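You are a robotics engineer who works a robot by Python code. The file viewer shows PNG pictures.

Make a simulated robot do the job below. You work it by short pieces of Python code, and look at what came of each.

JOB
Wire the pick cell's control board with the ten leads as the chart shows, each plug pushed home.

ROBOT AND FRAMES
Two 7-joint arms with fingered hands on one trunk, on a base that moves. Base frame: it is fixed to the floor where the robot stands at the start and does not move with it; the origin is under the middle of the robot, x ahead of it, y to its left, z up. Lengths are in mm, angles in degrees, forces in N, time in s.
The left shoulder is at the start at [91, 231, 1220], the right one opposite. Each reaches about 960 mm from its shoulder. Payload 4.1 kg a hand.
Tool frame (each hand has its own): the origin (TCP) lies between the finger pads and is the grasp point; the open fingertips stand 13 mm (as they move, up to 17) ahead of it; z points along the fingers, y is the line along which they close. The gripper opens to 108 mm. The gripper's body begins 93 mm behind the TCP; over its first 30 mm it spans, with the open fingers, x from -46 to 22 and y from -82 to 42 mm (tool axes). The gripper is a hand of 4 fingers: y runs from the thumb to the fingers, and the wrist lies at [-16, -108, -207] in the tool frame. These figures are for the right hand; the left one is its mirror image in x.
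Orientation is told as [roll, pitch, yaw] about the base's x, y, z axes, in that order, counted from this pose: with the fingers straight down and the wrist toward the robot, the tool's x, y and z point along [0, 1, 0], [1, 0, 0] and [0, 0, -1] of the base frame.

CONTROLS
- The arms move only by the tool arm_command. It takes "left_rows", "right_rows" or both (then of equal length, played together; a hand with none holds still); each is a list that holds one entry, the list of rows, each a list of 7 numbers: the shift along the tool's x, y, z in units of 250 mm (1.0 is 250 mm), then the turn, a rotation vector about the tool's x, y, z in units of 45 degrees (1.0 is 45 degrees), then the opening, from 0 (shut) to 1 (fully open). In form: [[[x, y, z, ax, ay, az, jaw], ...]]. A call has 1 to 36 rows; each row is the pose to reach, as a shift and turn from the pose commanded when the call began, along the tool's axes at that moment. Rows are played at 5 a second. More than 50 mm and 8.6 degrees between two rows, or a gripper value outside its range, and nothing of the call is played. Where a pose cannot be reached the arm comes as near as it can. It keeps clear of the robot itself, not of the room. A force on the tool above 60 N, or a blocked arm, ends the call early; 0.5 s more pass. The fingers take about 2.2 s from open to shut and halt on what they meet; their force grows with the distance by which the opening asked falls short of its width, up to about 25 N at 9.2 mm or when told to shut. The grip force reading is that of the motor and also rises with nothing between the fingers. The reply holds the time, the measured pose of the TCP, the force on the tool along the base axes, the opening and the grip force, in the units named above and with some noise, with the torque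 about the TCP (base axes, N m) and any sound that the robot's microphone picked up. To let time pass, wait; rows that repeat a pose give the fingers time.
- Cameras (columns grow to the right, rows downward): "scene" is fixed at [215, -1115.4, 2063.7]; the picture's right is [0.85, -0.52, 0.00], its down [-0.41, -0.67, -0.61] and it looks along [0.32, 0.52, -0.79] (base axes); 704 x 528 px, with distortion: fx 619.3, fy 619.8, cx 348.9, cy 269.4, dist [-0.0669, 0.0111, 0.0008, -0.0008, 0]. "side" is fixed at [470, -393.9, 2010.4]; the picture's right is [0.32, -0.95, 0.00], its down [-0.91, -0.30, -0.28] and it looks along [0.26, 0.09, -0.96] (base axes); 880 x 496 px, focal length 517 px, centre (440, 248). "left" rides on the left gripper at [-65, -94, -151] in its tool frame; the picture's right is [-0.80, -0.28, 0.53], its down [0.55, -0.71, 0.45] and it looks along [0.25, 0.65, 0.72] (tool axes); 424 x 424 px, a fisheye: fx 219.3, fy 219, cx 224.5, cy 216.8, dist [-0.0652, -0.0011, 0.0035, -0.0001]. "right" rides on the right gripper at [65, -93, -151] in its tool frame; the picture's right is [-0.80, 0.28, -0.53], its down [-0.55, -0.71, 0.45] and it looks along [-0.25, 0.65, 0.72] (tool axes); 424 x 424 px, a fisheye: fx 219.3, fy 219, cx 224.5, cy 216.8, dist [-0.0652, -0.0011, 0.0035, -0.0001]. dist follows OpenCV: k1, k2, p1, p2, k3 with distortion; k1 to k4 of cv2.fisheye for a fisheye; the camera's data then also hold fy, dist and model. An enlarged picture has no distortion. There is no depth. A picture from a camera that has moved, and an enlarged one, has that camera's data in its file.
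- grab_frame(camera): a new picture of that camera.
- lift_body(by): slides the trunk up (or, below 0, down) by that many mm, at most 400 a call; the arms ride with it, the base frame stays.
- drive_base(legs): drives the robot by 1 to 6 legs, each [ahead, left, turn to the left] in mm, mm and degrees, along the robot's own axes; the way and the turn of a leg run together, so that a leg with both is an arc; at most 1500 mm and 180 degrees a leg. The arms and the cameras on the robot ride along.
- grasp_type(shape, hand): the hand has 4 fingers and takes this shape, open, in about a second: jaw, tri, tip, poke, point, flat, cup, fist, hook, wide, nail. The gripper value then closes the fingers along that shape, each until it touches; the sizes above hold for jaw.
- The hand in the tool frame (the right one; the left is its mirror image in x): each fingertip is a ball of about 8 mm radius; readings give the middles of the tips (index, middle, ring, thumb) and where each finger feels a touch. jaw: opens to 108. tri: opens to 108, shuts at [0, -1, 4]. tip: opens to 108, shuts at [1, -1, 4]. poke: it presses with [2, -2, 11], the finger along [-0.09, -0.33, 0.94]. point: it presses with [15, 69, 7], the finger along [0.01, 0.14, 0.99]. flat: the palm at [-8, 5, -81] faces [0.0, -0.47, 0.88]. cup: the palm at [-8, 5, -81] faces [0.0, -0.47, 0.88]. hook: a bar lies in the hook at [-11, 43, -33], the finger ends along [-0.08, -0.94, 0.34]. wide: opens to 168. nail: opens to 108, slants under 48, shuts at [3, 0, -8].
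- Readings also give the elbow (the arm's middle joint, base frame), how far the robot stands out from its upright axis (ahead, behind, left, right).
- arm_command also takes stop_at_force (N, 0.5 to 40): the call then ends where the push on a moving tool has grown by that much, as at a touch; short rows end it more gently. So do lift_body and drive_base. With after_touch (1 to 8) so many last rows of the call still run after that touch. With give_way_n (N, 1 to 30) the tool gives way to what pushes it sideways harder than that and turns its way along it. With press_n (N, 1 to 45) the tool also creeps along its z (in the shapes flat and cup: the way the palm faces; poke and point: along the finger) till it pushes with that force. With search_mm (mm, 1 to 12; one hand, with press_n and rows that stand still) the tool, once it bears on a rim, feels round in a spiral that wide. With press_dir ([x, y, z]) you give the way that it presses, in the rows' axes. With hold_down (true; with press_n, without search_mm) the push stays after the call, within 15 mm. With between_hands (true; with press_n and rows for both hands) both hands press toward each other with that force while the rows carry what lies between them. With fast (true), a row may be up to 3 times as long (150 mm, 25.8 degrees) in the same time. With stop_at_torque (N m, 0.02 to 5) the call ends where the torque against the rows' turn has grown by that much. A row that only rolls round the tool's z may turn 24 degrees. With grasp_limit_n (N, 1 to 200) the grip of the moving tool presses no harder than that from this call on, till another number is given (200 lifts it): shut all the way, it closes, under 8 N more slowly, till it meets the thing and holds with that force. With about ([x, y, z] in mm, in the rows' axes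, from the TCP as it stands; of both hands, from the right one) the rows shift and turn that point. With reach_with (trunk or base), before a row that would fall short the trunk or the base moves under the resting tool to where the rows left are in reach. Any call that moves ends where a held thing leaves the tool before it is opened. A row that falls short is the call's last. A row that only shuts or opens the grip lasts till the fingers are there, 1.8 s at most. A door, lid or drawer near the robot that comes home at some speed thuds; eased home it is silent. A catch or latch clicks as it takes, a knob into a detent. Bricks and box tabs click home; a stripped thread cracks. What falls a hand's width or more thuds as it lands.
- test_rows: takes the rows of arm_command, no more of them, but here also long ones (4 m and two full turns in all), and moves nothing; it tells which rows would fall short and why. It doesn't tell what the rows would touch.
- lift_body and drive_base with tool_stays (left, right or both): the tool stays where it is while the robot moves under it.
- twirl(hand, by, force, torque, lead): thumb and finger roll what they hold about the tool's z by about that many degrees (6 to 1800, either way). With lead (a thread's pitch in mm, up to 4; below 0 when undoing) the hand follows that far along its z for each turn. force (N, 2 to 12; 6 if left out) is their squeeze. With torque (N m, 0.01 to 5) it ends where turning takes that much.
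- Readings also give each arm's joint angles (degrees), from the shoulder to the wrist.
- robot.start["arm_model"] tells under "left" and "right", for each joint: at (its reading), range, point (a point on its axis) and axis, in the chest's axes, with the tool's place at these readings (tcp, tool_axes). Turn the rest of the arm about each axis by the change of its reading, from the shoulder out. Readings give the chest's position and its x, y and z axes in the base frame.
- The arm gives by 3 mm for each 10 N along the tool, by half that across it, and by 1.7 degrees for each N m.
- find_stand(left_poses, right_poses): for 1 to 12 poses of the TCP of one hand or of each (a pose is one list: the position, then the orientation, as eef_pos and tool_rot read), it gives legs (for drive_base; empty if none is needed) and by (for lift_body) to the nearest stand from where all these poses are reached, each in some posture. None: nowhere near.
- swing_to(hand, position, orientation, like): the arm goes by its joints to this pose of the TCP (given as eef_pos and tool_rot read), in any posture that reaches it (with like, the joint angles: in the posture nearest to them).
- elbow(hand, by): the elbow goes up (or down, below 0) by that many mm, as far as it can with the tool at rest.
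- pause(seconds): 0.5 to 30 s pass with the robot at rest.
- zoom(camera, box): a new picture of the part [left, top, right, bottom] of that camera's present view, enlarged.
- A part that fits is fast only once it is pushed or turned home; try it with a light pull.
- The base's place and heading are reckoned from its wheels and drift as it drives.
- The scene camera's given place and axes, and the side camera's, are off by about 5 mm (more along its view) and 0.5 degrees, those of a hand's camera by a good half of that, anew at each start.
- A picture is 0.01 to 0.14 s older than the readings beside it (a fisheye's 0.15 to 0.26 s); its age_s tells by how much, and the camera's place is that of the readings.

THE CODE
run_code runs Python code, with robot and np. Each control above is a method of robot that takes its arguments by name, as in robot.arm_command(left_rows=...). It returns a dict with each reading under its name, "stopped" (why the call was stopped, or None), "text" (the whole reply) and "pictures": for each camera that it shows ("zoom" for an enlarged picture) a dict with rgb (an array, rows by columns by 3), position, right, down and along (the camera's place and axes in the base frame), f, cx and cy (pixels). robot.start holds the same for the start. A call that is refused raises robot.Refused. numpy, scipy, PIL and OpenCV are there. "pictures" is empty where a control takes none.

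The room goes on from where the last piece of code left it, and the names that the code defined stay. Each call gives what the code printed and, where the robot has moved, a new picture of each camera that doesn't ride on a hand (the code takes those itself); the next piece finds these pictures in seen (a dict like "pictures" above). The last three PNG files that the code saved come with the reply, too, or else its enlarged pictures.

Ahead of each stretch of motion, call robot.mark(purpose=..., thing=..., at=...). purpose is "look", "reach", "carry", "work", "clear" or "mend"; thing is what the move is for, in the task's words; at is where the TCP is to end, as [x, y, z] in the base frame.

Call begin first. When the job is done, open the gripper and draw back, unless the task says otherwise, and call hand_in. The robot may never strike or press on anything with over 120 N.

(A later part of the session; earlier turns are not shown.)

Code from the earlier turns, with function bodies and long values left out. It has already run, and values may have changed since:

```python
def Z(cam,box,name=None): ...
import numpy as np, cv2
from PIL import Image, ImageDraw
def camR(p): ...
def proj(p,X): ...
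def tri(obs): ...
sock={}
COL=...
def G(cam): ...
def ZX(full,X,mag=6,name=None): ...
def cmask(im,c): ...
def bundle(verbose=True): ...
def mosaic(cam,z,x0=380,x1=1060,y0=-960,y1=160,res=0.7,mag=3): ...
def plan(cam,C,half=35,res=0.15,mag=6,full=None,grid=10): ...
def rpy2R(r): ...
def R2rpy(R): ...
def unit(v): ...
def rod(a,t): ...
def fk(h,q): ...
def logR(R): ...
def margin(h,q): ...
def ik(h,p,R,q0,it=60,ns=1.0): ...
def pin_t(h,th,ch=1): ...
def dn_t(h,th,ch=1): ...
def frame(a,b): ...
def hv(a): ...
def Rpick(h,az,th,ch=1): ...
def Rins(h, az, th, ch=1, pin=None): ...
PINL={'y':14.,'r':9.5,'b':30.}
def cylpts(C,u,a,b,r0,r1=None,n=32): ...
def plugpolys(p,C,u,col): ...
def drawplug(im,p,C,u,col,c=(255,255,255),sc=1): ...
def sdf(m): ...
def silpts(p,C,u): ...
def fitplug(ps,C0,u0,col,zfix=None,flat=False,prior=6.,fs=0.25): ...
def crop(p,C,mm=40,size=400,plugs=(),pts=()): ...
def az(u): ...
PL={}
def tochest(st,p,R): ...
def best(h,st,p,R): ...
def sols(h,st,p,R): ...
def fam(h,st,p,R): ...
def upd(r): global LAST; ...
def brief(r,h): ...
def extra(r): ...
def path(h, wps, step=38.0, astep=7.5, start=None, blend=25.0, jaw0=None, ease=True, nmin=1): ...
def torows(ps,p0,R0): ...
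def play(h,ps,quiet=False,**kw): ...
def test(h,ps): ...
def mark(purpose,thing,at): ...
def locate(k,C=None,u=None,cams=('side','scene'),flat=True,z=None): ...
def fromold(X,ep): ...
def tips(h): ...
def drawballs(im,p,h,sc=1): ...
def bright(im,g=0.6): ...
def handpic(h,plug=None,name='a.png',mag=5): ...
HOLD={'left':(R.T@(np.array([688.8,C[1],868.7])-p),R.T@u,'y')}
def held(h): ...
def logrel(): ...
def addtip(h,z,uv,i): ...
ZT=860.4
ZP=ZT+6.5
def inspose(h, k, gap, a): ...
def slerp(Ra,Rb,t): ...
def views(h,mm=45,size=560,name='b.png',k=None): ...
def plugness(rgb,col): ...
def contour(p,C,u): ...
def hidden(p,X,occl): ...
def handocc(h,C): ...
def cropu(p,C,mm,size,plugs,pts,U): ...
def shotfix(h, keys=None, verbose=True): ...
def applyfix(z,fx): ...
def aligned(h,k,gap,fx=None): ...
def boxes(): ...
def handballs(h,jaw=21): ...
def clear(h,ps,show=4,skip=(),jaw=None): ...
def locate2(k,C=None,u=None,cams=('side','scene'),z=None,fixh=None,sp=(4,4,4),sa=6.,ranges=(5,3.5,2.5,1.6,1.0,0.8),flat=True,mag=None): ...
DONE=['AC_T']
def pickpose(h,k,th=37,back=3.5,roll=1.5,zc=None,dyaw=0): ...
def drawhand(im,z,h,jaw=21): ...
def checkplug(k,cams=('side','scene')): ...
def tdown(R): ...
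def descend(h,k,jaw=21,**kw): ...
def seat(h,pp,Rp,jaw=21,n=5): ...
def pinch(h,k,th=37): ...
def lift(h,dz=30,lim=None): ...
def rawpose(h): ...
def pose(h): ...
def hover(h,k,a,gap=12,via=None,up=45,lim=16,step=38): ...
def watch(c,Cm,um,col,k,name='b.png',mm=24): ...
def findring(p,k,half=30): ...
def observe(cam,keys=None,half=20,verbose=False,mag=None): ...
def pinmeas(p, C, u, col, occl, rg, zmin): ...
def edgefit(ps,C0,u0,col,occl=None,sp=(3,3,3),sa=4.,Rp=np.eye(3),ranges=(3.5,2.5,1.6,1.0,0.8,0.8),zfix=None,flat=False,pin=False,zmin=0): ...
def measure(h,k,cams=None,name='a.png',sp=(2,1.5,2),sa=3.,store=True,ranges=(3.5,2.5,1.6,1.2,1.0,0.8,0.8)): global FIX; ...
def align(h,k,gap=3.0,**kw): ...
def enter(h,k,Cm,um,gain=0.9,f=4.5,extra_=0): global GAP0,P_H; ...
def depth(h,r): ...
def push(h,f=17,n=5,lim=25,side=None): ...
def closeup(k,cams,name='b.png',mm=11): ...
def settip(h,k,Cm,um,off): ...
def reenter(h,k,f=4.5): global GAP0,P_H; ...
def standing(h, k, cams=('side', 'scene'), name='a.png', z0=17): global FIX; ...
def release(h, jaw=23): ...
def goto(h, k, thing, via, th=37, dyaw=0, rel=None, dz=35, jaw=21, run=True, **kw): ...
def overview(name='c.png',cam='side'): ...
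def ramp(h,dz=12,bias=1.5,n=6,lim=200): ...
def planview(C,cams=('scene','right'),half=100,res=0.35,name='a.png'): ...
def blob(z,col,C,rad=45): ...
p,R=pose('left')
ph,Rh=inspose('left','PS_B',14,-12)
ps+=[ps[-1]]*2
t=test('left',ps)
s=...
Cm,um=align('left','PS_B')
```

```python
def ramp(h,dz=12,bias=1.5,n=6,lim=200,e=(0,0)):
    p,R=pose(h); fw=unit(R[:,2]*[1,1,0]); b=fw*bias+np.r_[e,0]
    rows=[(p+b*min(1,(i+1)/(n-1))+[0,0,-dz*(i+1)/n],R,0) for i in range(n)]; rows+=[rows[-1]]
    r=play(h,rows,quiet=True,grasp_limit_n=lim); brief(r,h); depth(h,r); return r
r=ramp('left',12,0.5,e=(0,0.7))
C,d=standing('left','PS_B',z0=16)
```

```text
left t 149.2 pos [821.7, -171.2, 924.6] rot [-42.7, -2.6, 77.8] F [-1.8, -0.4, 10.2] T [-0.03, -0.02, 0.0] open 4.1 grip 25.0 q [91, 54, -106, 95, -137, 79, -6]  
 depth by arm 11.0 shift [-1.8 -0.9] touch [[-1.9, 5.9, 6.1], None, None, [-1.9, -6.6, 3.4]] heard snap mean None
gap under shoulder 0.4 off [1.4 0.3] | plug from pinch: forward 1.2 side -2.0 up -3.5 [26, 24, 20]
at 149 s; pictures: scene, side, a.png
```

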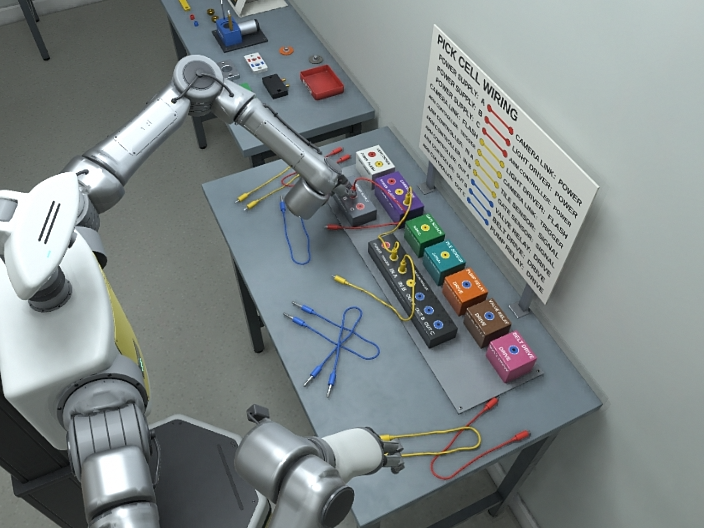

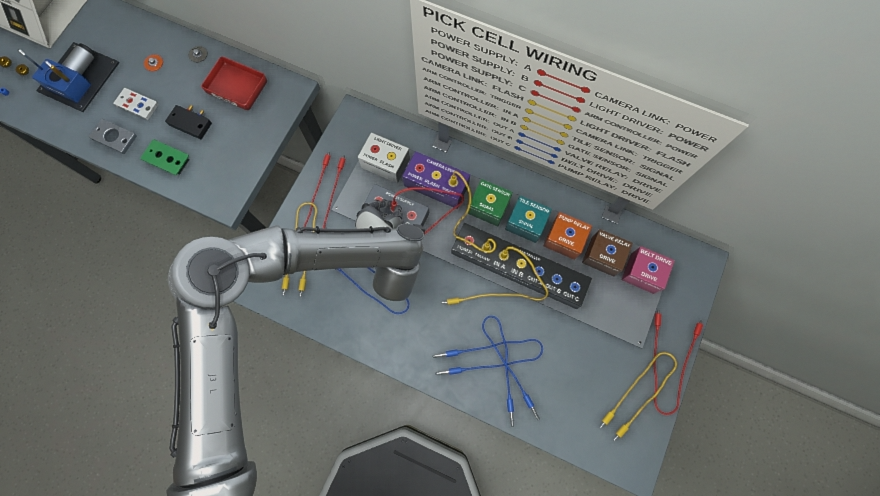

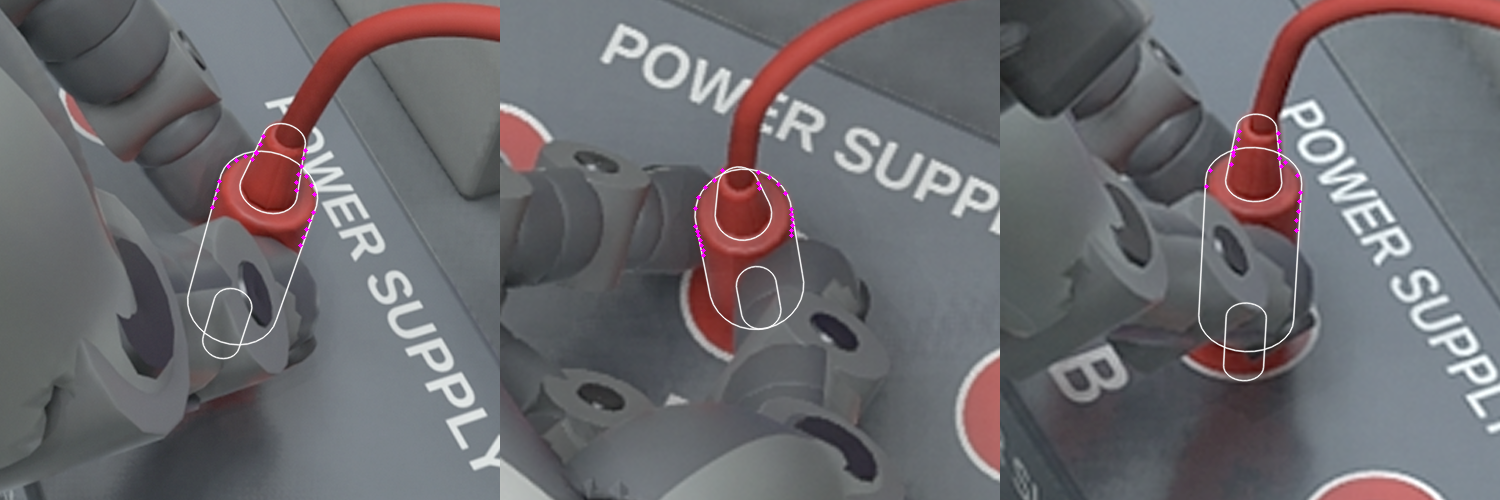

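```python
DONE.append('PS_B')
def findplug(k,C,cams,rad=45):
    col=k[0].lower(); obs=[]; zz=[]
    for c in cams:
        f=G(c); d=np.linalg.norm(np.array(C)-f['position']); z=ZX(f,C,6 if c in('side','scene') else float(np.clip(d/70,2.5,12)))
        if c in('left','right'): z=applyfix(z,shotfix(c,None,False))
        obs.append((z,blob(z,col,C,rad))); zz.append(z)
    X,err=tri(obs); print('blob',X,np.round(err,1)); return X,zz
def fit3(k,zz,C,u,name='a.png',**kw):
    col=k[0].lower(); best=None
    for u0 in (u if isinstance(u,list) else [u]):
        o=edgefit(zz,C,u0,col,None,sp=(4,4,4),sa=15,ranges=(4,3,2.5,1.6,1.2,1.0,0.8),pin=True,**kw); sc=sum(o[2]['n'])/(0.2+o[2]['rms'])
        if best is None or sc>best[0]: best=(sc,o)
    C,uu,info,U=best[1]; PL[k]=(C,uu); print(k,C,'az',round(az(uu),1),'el',round(np.degrees(np.arcsin(uu[2])),1),'tip z',round((C+uu*(13+PINL[col]))[2]-ZT,1),info)
    Image.fromarray(np.hstack([bright(cropu(p,C,45,450,[(C,uu,col)],[],a),0.8) for p,a in zip(zz,U)])).save(name)
def ae(a,e): return hv(a)*np.cos(np.radians(e))+np.array([0,0,np.sin(np.radians(e))])
X,zz=findplug('R2a',[735,-208,870],('scene','right'))
fit3('R2a',zz,X,[ae(a,e) for a in(135,150,165) for e in(-5,-20)])
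Z('scene',[310,170,420,260],'b.png')
```

```text
blob [ 741.1 -210.4  869.8] [0.3 0.3]
R2a [ 738.3 -212.6  873.8] az 128.8 el -16.5 tip z 6.9 {'n': [55, 2], 'pin': [0, 1], 'rms': 0.17, 'tipsd': [0.51, 0.62, 0.58]}
at 149 s; pictures: a.png, b.png
```

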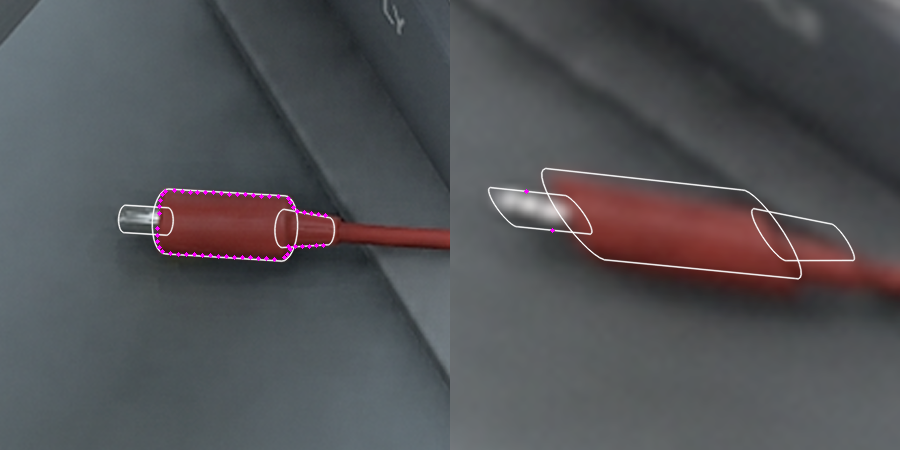

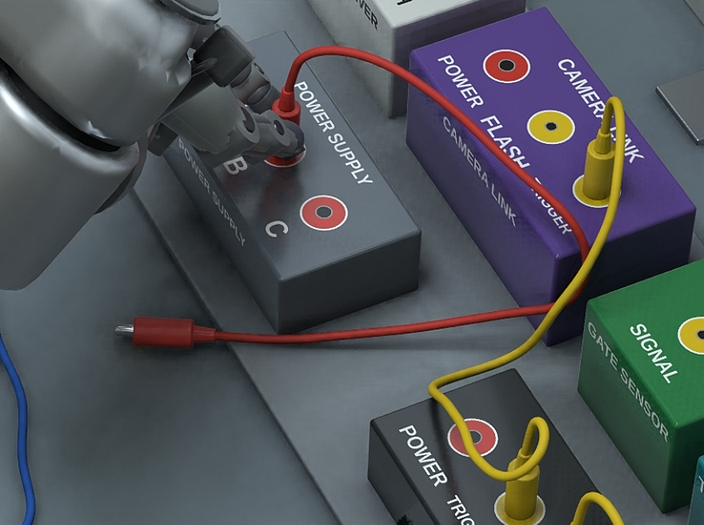

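```python
a,b=zz
def px(z,C,mm,size,q):
    uv=proj(z,C)[0]; k=size/(2*mm/(((C-z['position'])@z['along'])/z['f'])); return uv+(np.array(q,float)-size/2)/k
C0=PL['R2a'][0]
tp,e1=tri([(a,px(a,C0,45,450,(122,218))),(b,px(b,C0,45,450,(503-450,205)))]); rl,e2=tri([(a,px(a,C0,45,450,(340,231))),(b,px(b,C0,45,450,(858-450,268)))])
u=unit(tp-rl); print(tp,rl,e1,e2,np.linalg.norm(tp-rl),az(u),np.degrees(np.arcsin(u[2])))
PL['R2a']=(tp-22*u,u); print(PL['R2a'][0])
for th in(40,48,55,62):
    for dy in(0,-10,-20):
        pp,Rp=pickpose('left','R2a',th,roll=0,dyaw=dy,back=3); print(th,dy,end=' '); clear('left',(pp,Rp,20),4)
```

```text
[ 724.2 -196.1  868.2] [ 758.6 -223.2  870.3] [0.26836024360959854, 0.2683602436094067] [0.13909082709698717, 0.13909082709713855] 43.808333752112134 141.74344007817743 -2.681405189492144
[ 741.5 -209.8  869.2]
40 0 clear: index/PS -18@0, cam/plugAC_T -13@0, middle/PS -9@0, cam/AC -8@0
40 -10 clear: index/PS -20@0, middle/PS -10@0, cam/AC -8@0, cam/plugAC_T -7@0
40 -20 clear: index/PS -20@0, middle/PS -11@0, itip/plate -1@0, cam/AC 0@0
48 0 clear: index/PS -15@0, cam/plugAC_T -8@0, middle/PS -5@0, index/plate 3@0
48 -10 clear: index/PS -17@0, middle/PS -7@0, cam/plugAC_T -0@0, itip/plate 1@0
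48 -20 clear: index/PS -17@0, middle/PS -8@0, itip/plate -1@0, index/plate 3@0
55 0 clear: index/PS -12@0, middle/PS -0@0, itip/plate 3@0, cam/plugAC_T 4@0
55 -10 clear: index/PS -14@0, middle/PS -3@0, itip/plate 1@0, index/plate 4@0
55 -20 clear: index/PS -15@0, middle/PS -4@0, itip/plate -1@0, index/plate 4@0
62 0 clear: index/PS -9@0, itip/plate 3@0, middle/PS 4@0, index/plate 5@0
62 -10 clear: index/PS -11@0, itip/plate 1@0, middle/PS 1@0, index/plate 5@0
62 -20 clear: index/PS -13@0, itip/plate -1@0, middle/PS -1@0, index/plate 5@0
at 149 s; pictures: none, as the robot has not moved
```

```python
for th in(72,78,84):
    pp,Rp=pickpose('left','R2a',th,roll=0,dyaw=0,back=3); print(th,end=' '); clear('left',(pp+[0,0,2.5],Rp,20),4)
PL['tmp']=(np.array([718,-203,ZP]),hv(93)); pq,Rq=pickpose('left','tmp',37,roll=0,back=3); clear('left',(pq,Rq,20),5)
r=goto('left','R2a','red lead second plug',[(770,-195,975,0.6)],th=80,roll=0,back=3,rel='red lead plug',jaw=20)
if r:
    X,zz=findplug('R2a',PL['R2a'][0],('left','scene','right'),rad=25); fit3('R2a',zz,X,[PL['R2a'][1]])
    Image.fromarray(checkplug('PS_B')).save('c.png')
```

```text
72 clear: index/PS -3@0, itip/plate 4@0, index/plate 9@0, middle/PS 12@0
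78 clear: index/PS 1@0, itip/plate 4@0, index/plate 10@0, middle/PS 15@0
84 clear: itip/plate 4@0, index/PS 5@0, index/plate 11@0, index/table 16@0
clear: index/table 6@0, index/plate 10@0, thumb/table 13@0, index/PS 16@0, middle/PS 21@0
pick clear: index/PS 1@0, itip/plate 3@0, index/plate 8@0, index/table 13@0
way clear: itip/plugPS_B 14@0, index/PS 17@9, ttip/plugPS_B 22@0, itip/PS 24@9
test: every row is in reach
left fingertips at the last pose, as now bent (base frame): [[751.0, -205.0, 864.0], [745.0, -217.0, 933.0], [731.0, -207.0, 944.0], [738.0, -222.0, 867.0]]
left t 153.4 pos [744.2, -212.4, 907.3] rot [10.1, 0.2, 51.5] F [0.6, -0.4, -0.3] T [0.01, 0.0, 0.0] open 23.2 grip 0.1 q [97, 47, -109, 82, -103, 84, -69]  
blob [ 743.7 -212.6  869.8] [1.3 5.1 3.8]
R2a [ 741.7 -207.6  865.6] az 131.7 el -19.9 tip z -2.5 {'n': [49, 31, 2], 'pin': [0, 1, 1], 'rms': 0.13, 'tipsd': [0.27, 0.36, 0.42]}
PS_B off [ 0.4 -0.1 -3.8] lean [-1.3 -0.2] {'n': [4, 18], 'pin': [], 'rms': 0.11, 'tipsd': [0.82, 0.93, 0.9]}
at 153 s; pictures: scene, side, a.png, c.png
```

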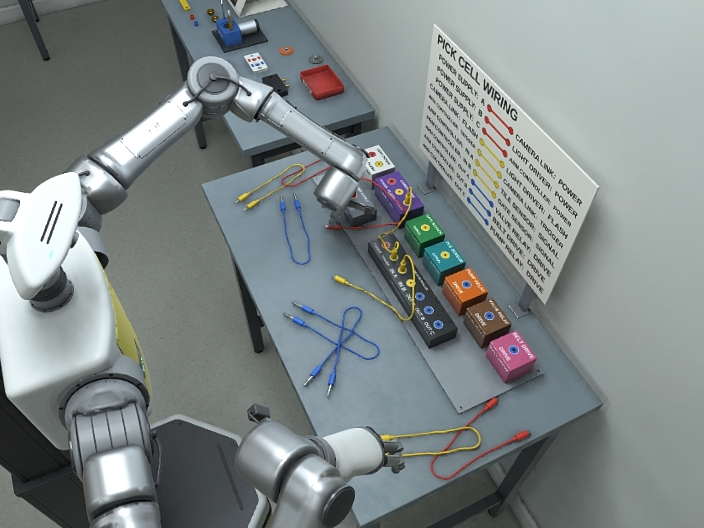

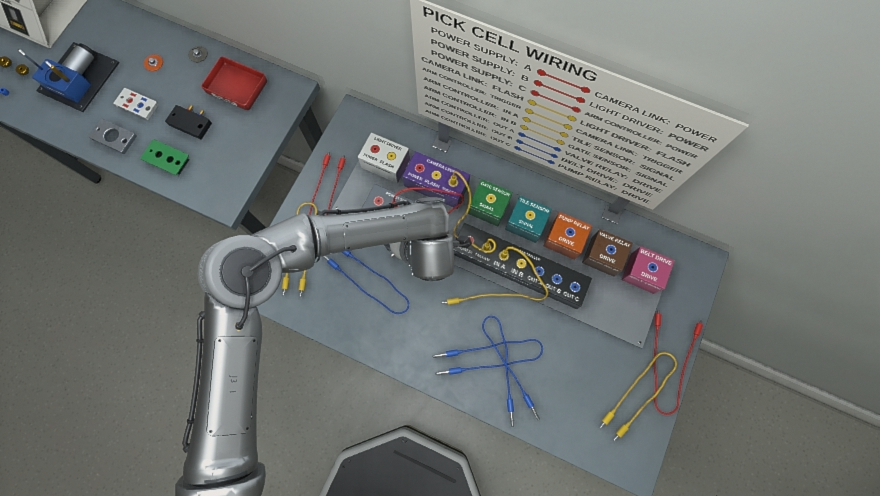

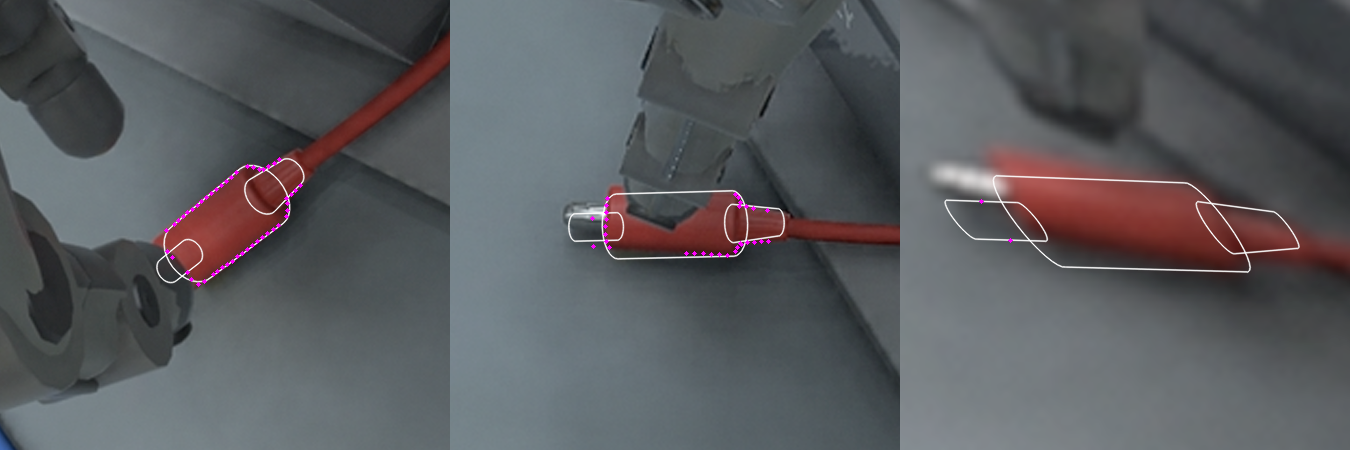

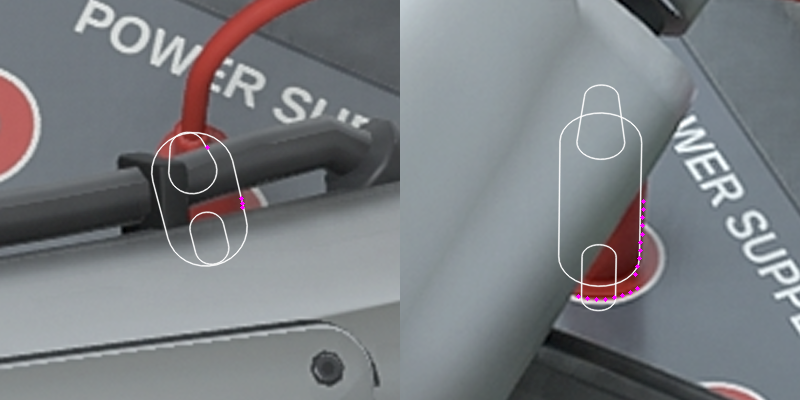

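```python
PL['R2a']=(np.array([741.3,-209.6,ZP+1]),hv(140))
pp,Rp=descend('left','R2a',th=83,roll=0,back=2,zc=ZT+3.5,jaw=20)
r=seat('left',pp,Rp,jaw=20,n=4)
_=handpic('left',(*PL['R2a'],'r'))
```

```text
left t 155.2 pos [744.8, -208.7, 878.4] rot [7.1, 0.1, 50.0] F [-0.4, 0.7, 0.3] T [-0.02, 0.0, -0.01] open 23.2 grip 0.0 q [94, 47, -109, 84, -107, 80, -65]  
 miss [ 0.3  2.5 -0.5] touch None
left t 156.3 pos [743.2, -212.6, 874.5] rot [7.1, 0.0, 50.0] F [0.2, 1.0, 0.3] T [-0.01, 0.01, 0.0] open 23.2 grip 0.1 q [94, 47, -109, 84, -107, 79, -65]  
 tips z [ 9.4 10.6] touch None mean [-0.3, 0.02, -0.09]
at 156 s; pictures: scene, side, a.png
```

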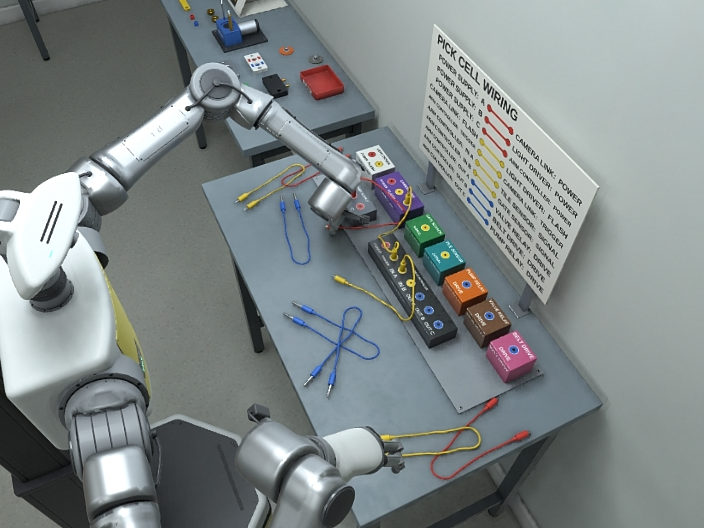

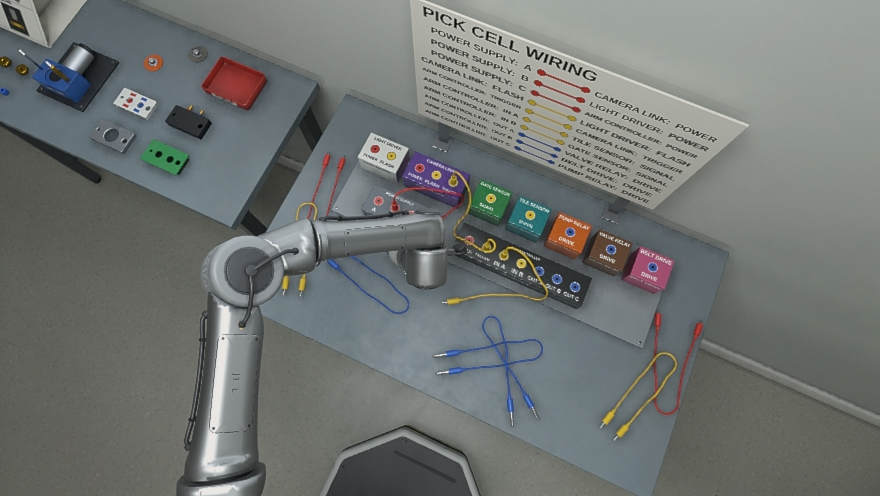

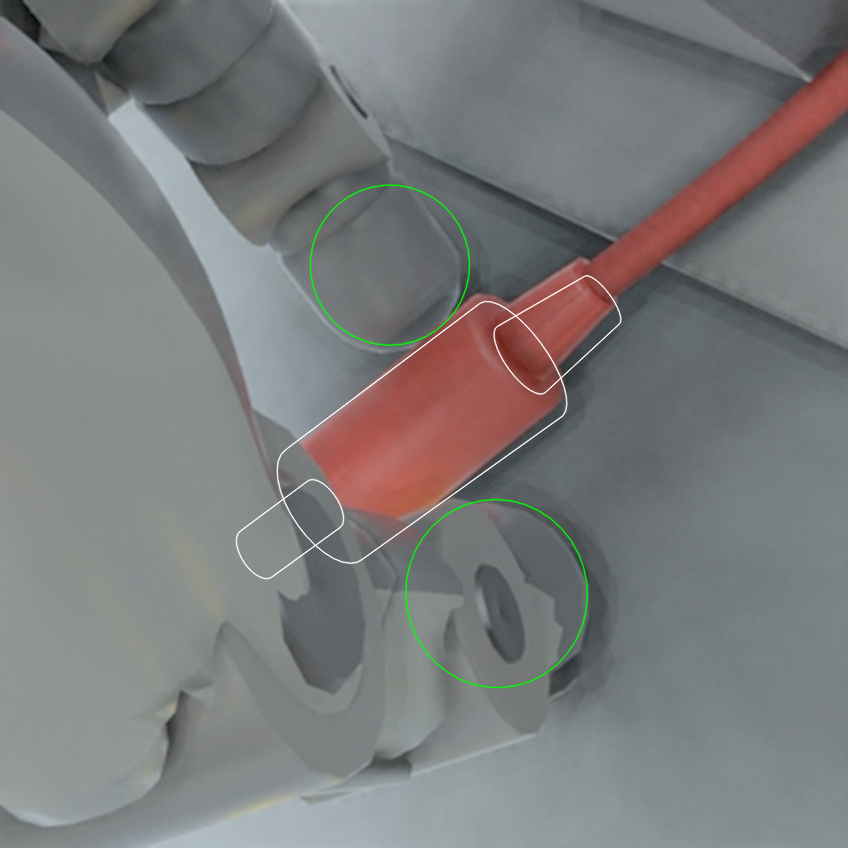

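```python
p,R=pose('left')
r=play('left',[(p,R,0)]*2,grasp_limit_n=5); p,R=pose('left')
PL['tmp']=(np.array([719,-203,ZP]),hv(90))
p1,R1=pickpose('left','tmp',80,roll=0,back=2,zc=ZT+4.5)
mark('carry','red lead second plug, turned clear of the power supply',p1)
ps=path('left',[((p+p1)/2+[-3,2,2],slerp(R,R1,.45),0),(p1,R1,0)],astep=6); ps+=[ps[-1]]
r=play('left',ps)
_=handpic('left',(*PL['tmp'],'r')); planview([730,-220,ZP],('scene','right'),half=60,res=0.25,name='b.png')
```

```text
left t 158.0 pos [743.2, -212.5, 874.6] rot [7.1, 0.1, 50.0] F [-0.4, -0.1, -0.1] T [-0.04, 0.02, -0.03] open 10.5 grip 5.2 q [94, 47, -109, 84, -107, 79, -65]  
  > left_mean force: [0.02, 0.24, 0.35]
  > left_touch: [[-2.7, 6.5, 4.9], -, -, [0.1, -6.2, 4.7]]
  > right_mean force: [-0.15, 0.02, 0.01]
  > left joints allow a turn about the tool's z of: [80.0, -280.0]
left t 160.4 pos [718.4, -205.9, 876.5] rot [10.0, -0.1, -0.1] F [-0.6, 0.5, -0.7] T [-0.03, -0.04, -0.01] open 10.9 grip 4.9 q [98, 59, -114, 104, -126, 55, -93]  
  > left_touch: [[-2.2, 6.1, 5.2], -, -, [-0.4, -6.2, 5.2]]
  > left joints allow a turn about the tool's z of: [30.0, -310.0]
at 160 s; pictures: scene, side, a.png, b.png
```

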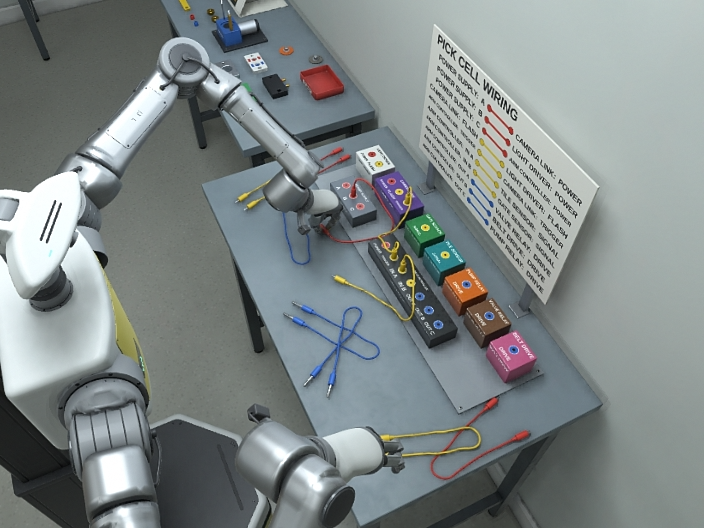

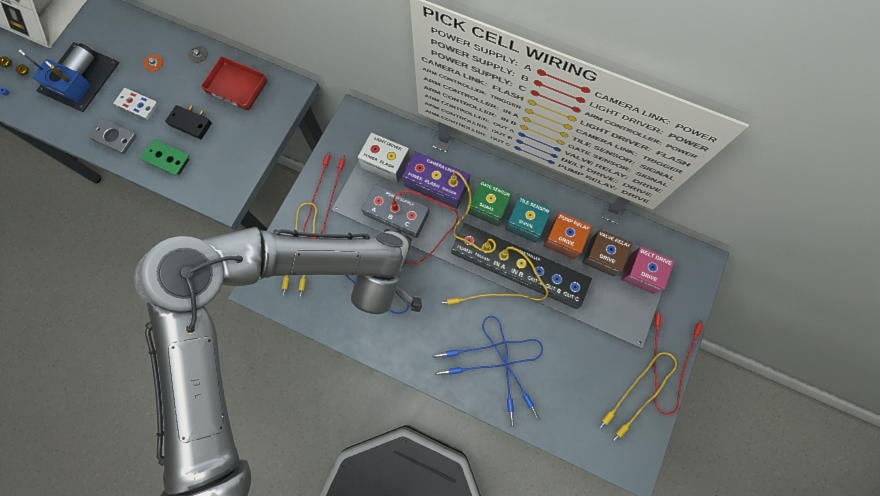

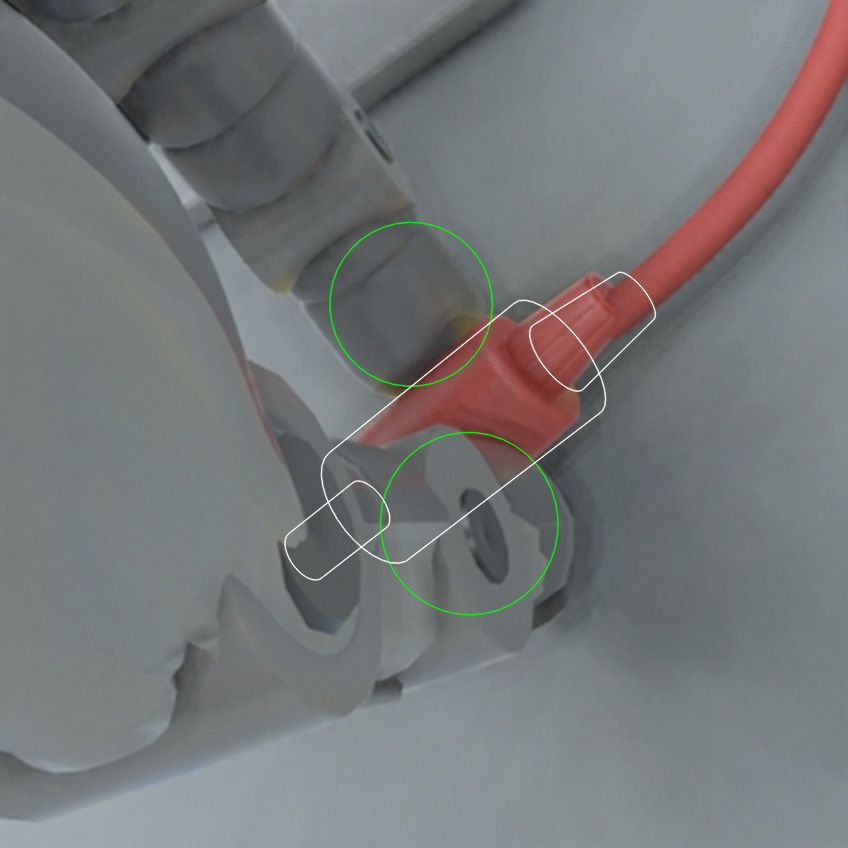

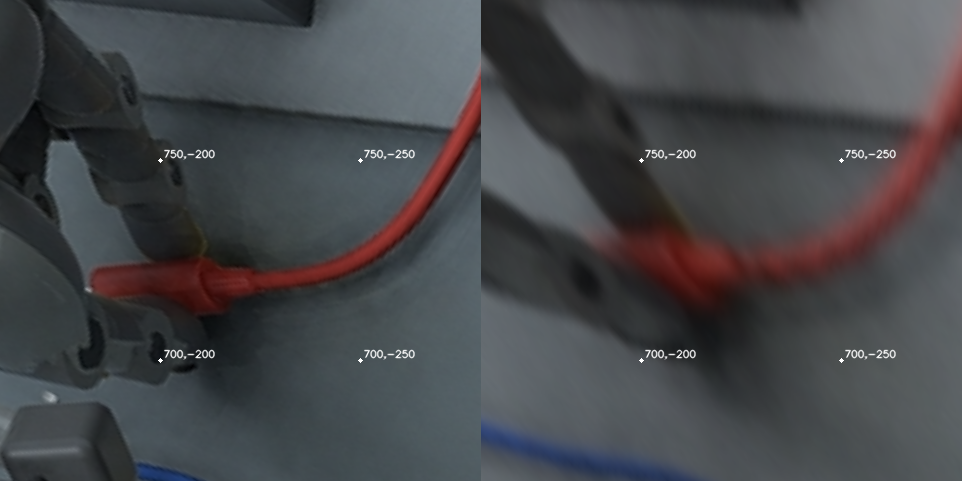

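```python
p,R=pose('left'); pc=np.array([-0.8,0,4.6]); g=p+R@pc; print(g[2]-ZT)
rows=[]
for th in list(np.linspace(80,38,8))+[37,37]:
    Rk=Rpick('left',91,th); t=np.radians(90-th); hgt=max(8.4,4.6*np.sin(t)+9.2*np.cos(t))+0.3
    rows.append((np.r_[g[:2],ZT+hgt]-Rk@pc,Rk,0))
clear('left',rows[-1],4,jaw=13)
mark('reach','red lead second plug, hand leaned for plugging',rows[-1][0])
r=play('left',rows,grasp_limit_n=1.5); print(tips('left')[[0,3],2]-ZT)
_=handpic('left',(np.array([718,-200,ZP]),hv(92),'r')); planview([730,-220,ZP],('scene','right','side'),half=60,res=0.25,name='b.png')
```

```text
10.717878288444808
clear: index/table 8@0, index/plate 14@0, thumb/table 15@0, index/PS 18@0
left t 162.5 pos [718.9, -209.0, 875.9] rot [52.9, 0.1, 0.8] F [0.6, -0.8, 0.3] T [-0.03, -0.01, 0.0] open 7.3 grip 2.1 q [100, 31, -123, 90, -121, 87, -103]  
  > left_touch: [[-3.0, 5.6, 5.2], -, -, [-1.9, -6.1, 6.1]]
  > left joints allow a turn about the tool's z of: [50.0, -90.0]
[12.3 14.9]
at 163 s; pictures: scene, side, a.png, b.png
```

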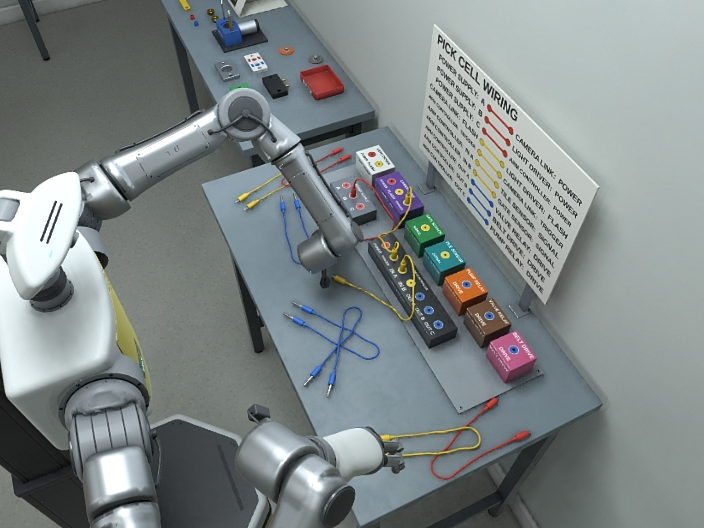

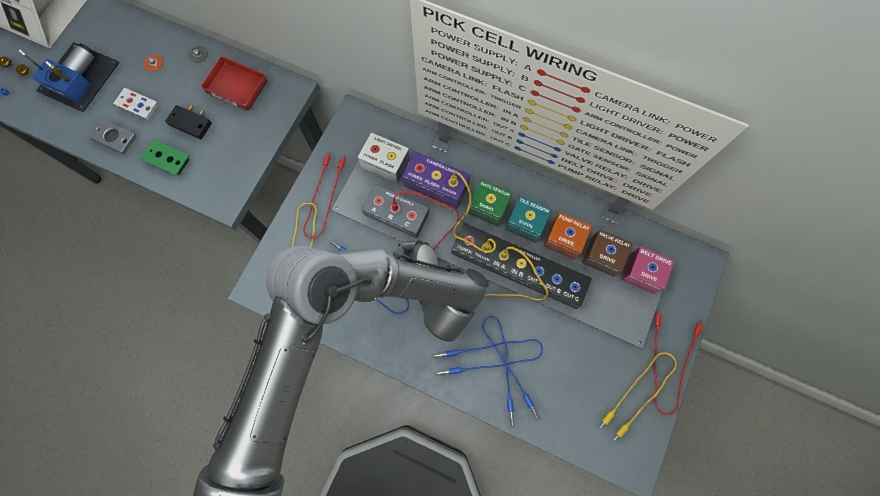

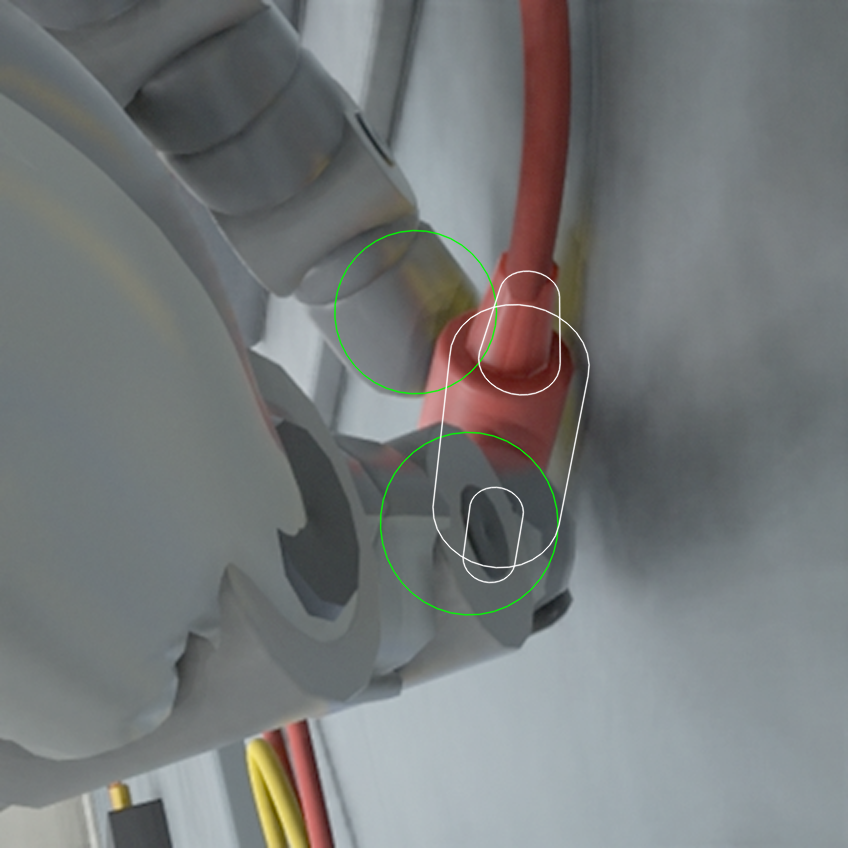

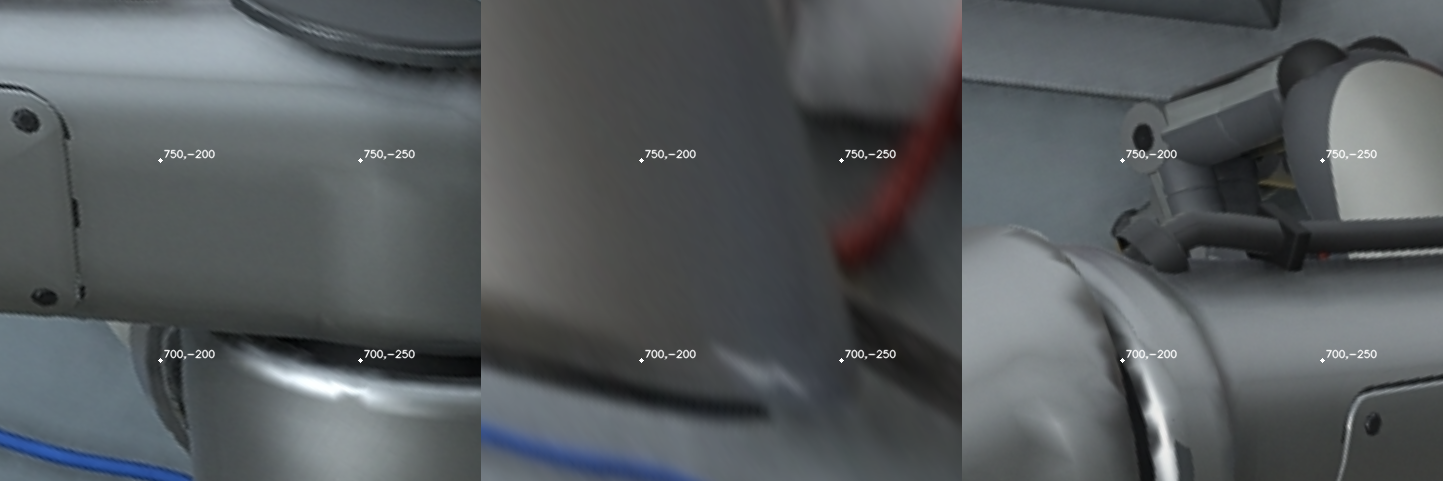

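```python
import inspect
import dis
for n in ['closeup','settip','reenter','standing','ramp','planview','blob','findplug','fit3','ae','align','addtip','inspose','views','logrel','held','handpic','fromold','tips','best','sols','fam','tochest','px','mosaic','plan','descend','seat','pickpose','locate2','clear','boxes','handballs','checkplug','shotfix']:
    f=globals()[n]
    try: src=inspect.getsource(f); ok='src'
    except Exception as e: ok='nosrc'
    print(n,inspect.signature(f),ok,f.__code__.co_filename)
for k in sock: print(k,sock[k].round(1),COL[k])
print({k:(np.round(v[0]).tolist(),round(az(v[1]))) for k,v in PL.items()})
```

```text
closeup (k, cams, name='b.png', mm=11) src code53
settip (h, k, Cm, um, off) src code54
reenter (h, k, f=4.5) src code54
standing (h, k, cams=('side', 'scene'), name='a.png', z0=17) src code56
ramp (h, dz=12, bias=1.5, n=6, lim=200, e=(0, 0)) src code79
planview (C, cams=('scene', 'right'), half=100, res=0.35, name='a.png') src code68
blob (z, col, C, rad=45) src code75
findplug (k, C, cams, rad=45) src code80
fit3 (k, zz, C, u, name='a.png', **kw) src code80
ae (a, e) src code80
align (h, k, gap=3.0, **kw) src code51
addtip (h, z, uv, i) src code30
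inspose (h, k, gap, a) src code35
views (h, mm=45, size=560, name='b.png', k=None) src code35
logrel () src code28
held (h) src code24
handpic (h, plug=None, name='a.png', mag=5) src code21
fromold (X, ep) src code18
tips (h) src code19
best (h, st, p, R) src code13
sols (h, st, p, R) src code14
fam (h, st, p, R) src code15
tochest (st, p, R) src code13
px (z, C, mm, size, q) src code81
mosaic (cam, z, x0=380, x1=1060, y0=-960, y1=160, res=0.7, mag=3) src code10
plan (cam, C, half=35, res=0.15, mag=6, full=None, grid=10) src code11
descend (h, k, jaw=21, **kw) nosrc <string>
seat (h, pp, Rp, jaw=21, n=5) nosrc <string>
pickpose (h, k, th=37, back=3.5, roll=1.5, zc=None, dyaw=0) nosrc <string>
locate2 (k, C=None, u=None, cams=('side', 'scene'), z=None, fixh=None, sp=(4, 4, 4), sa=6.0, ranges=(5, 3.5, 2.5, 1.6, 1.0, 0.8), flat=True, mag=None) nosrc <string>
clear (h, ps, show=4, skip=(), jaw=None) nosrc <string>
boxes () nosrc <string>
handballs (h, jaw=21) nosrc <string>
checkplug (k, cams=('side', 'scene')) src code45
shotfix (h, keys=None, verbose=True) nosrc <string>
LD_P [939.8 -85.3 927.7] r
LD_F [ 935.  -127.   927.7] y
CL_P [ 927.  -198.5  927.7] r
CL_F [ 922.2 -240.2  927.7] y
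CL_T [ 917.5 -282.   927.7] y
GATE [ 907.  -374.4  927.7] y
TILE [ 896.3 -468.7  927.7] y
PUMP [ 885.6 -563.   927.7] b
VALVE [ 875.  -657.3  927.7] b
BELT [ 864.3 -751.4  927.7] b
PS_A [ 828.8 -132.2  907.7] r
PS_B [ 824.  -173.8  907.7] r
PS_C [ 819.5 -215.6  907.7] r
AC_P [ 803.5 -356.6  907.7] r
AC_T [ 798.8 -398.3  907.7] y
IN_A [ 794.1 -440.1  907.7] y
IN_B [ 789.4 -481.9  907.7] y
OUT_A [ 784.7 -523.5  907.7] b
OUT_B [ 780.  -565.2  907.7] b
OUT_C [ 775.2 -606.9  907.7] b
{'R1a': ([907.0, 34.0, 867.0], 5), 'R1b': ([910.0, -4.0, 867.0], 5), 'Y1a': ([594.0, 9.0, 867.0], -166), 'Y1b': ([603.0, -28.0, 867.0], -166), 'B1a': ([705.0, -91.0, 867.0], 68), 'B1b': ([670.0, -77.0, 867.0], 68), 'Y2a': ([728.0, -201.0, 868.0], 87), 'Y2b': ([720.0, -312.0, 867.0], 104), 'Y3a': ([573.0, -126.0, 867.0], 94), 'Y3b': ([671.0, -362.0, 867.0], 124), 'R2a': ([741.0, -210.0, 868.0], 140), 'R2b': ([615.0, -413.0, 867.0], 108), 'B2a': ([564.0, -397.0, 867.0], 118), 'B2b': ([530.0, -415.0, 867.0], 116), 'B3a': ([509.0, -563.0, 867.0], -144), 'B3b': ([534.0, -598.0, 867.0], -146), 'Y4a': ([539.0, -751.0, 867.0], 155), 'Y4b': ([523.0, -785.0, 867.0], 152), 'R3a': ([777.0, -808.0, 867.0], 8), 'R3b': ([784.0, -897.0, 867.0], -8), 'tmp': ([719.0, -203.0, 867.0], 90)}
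at 163 s; pictures: none, as the robot has not moved
```

```python
mosaic('side',ZP).save('c.png')
handpic('left',None,'a.png',mag=3)
Image.fromarray(G('scene')['rgb']).resize((1408,1056),Image.LANCZOS).save('b.png')
```

```text
at 163 s; pictures: c.png, a.png, b.png
```

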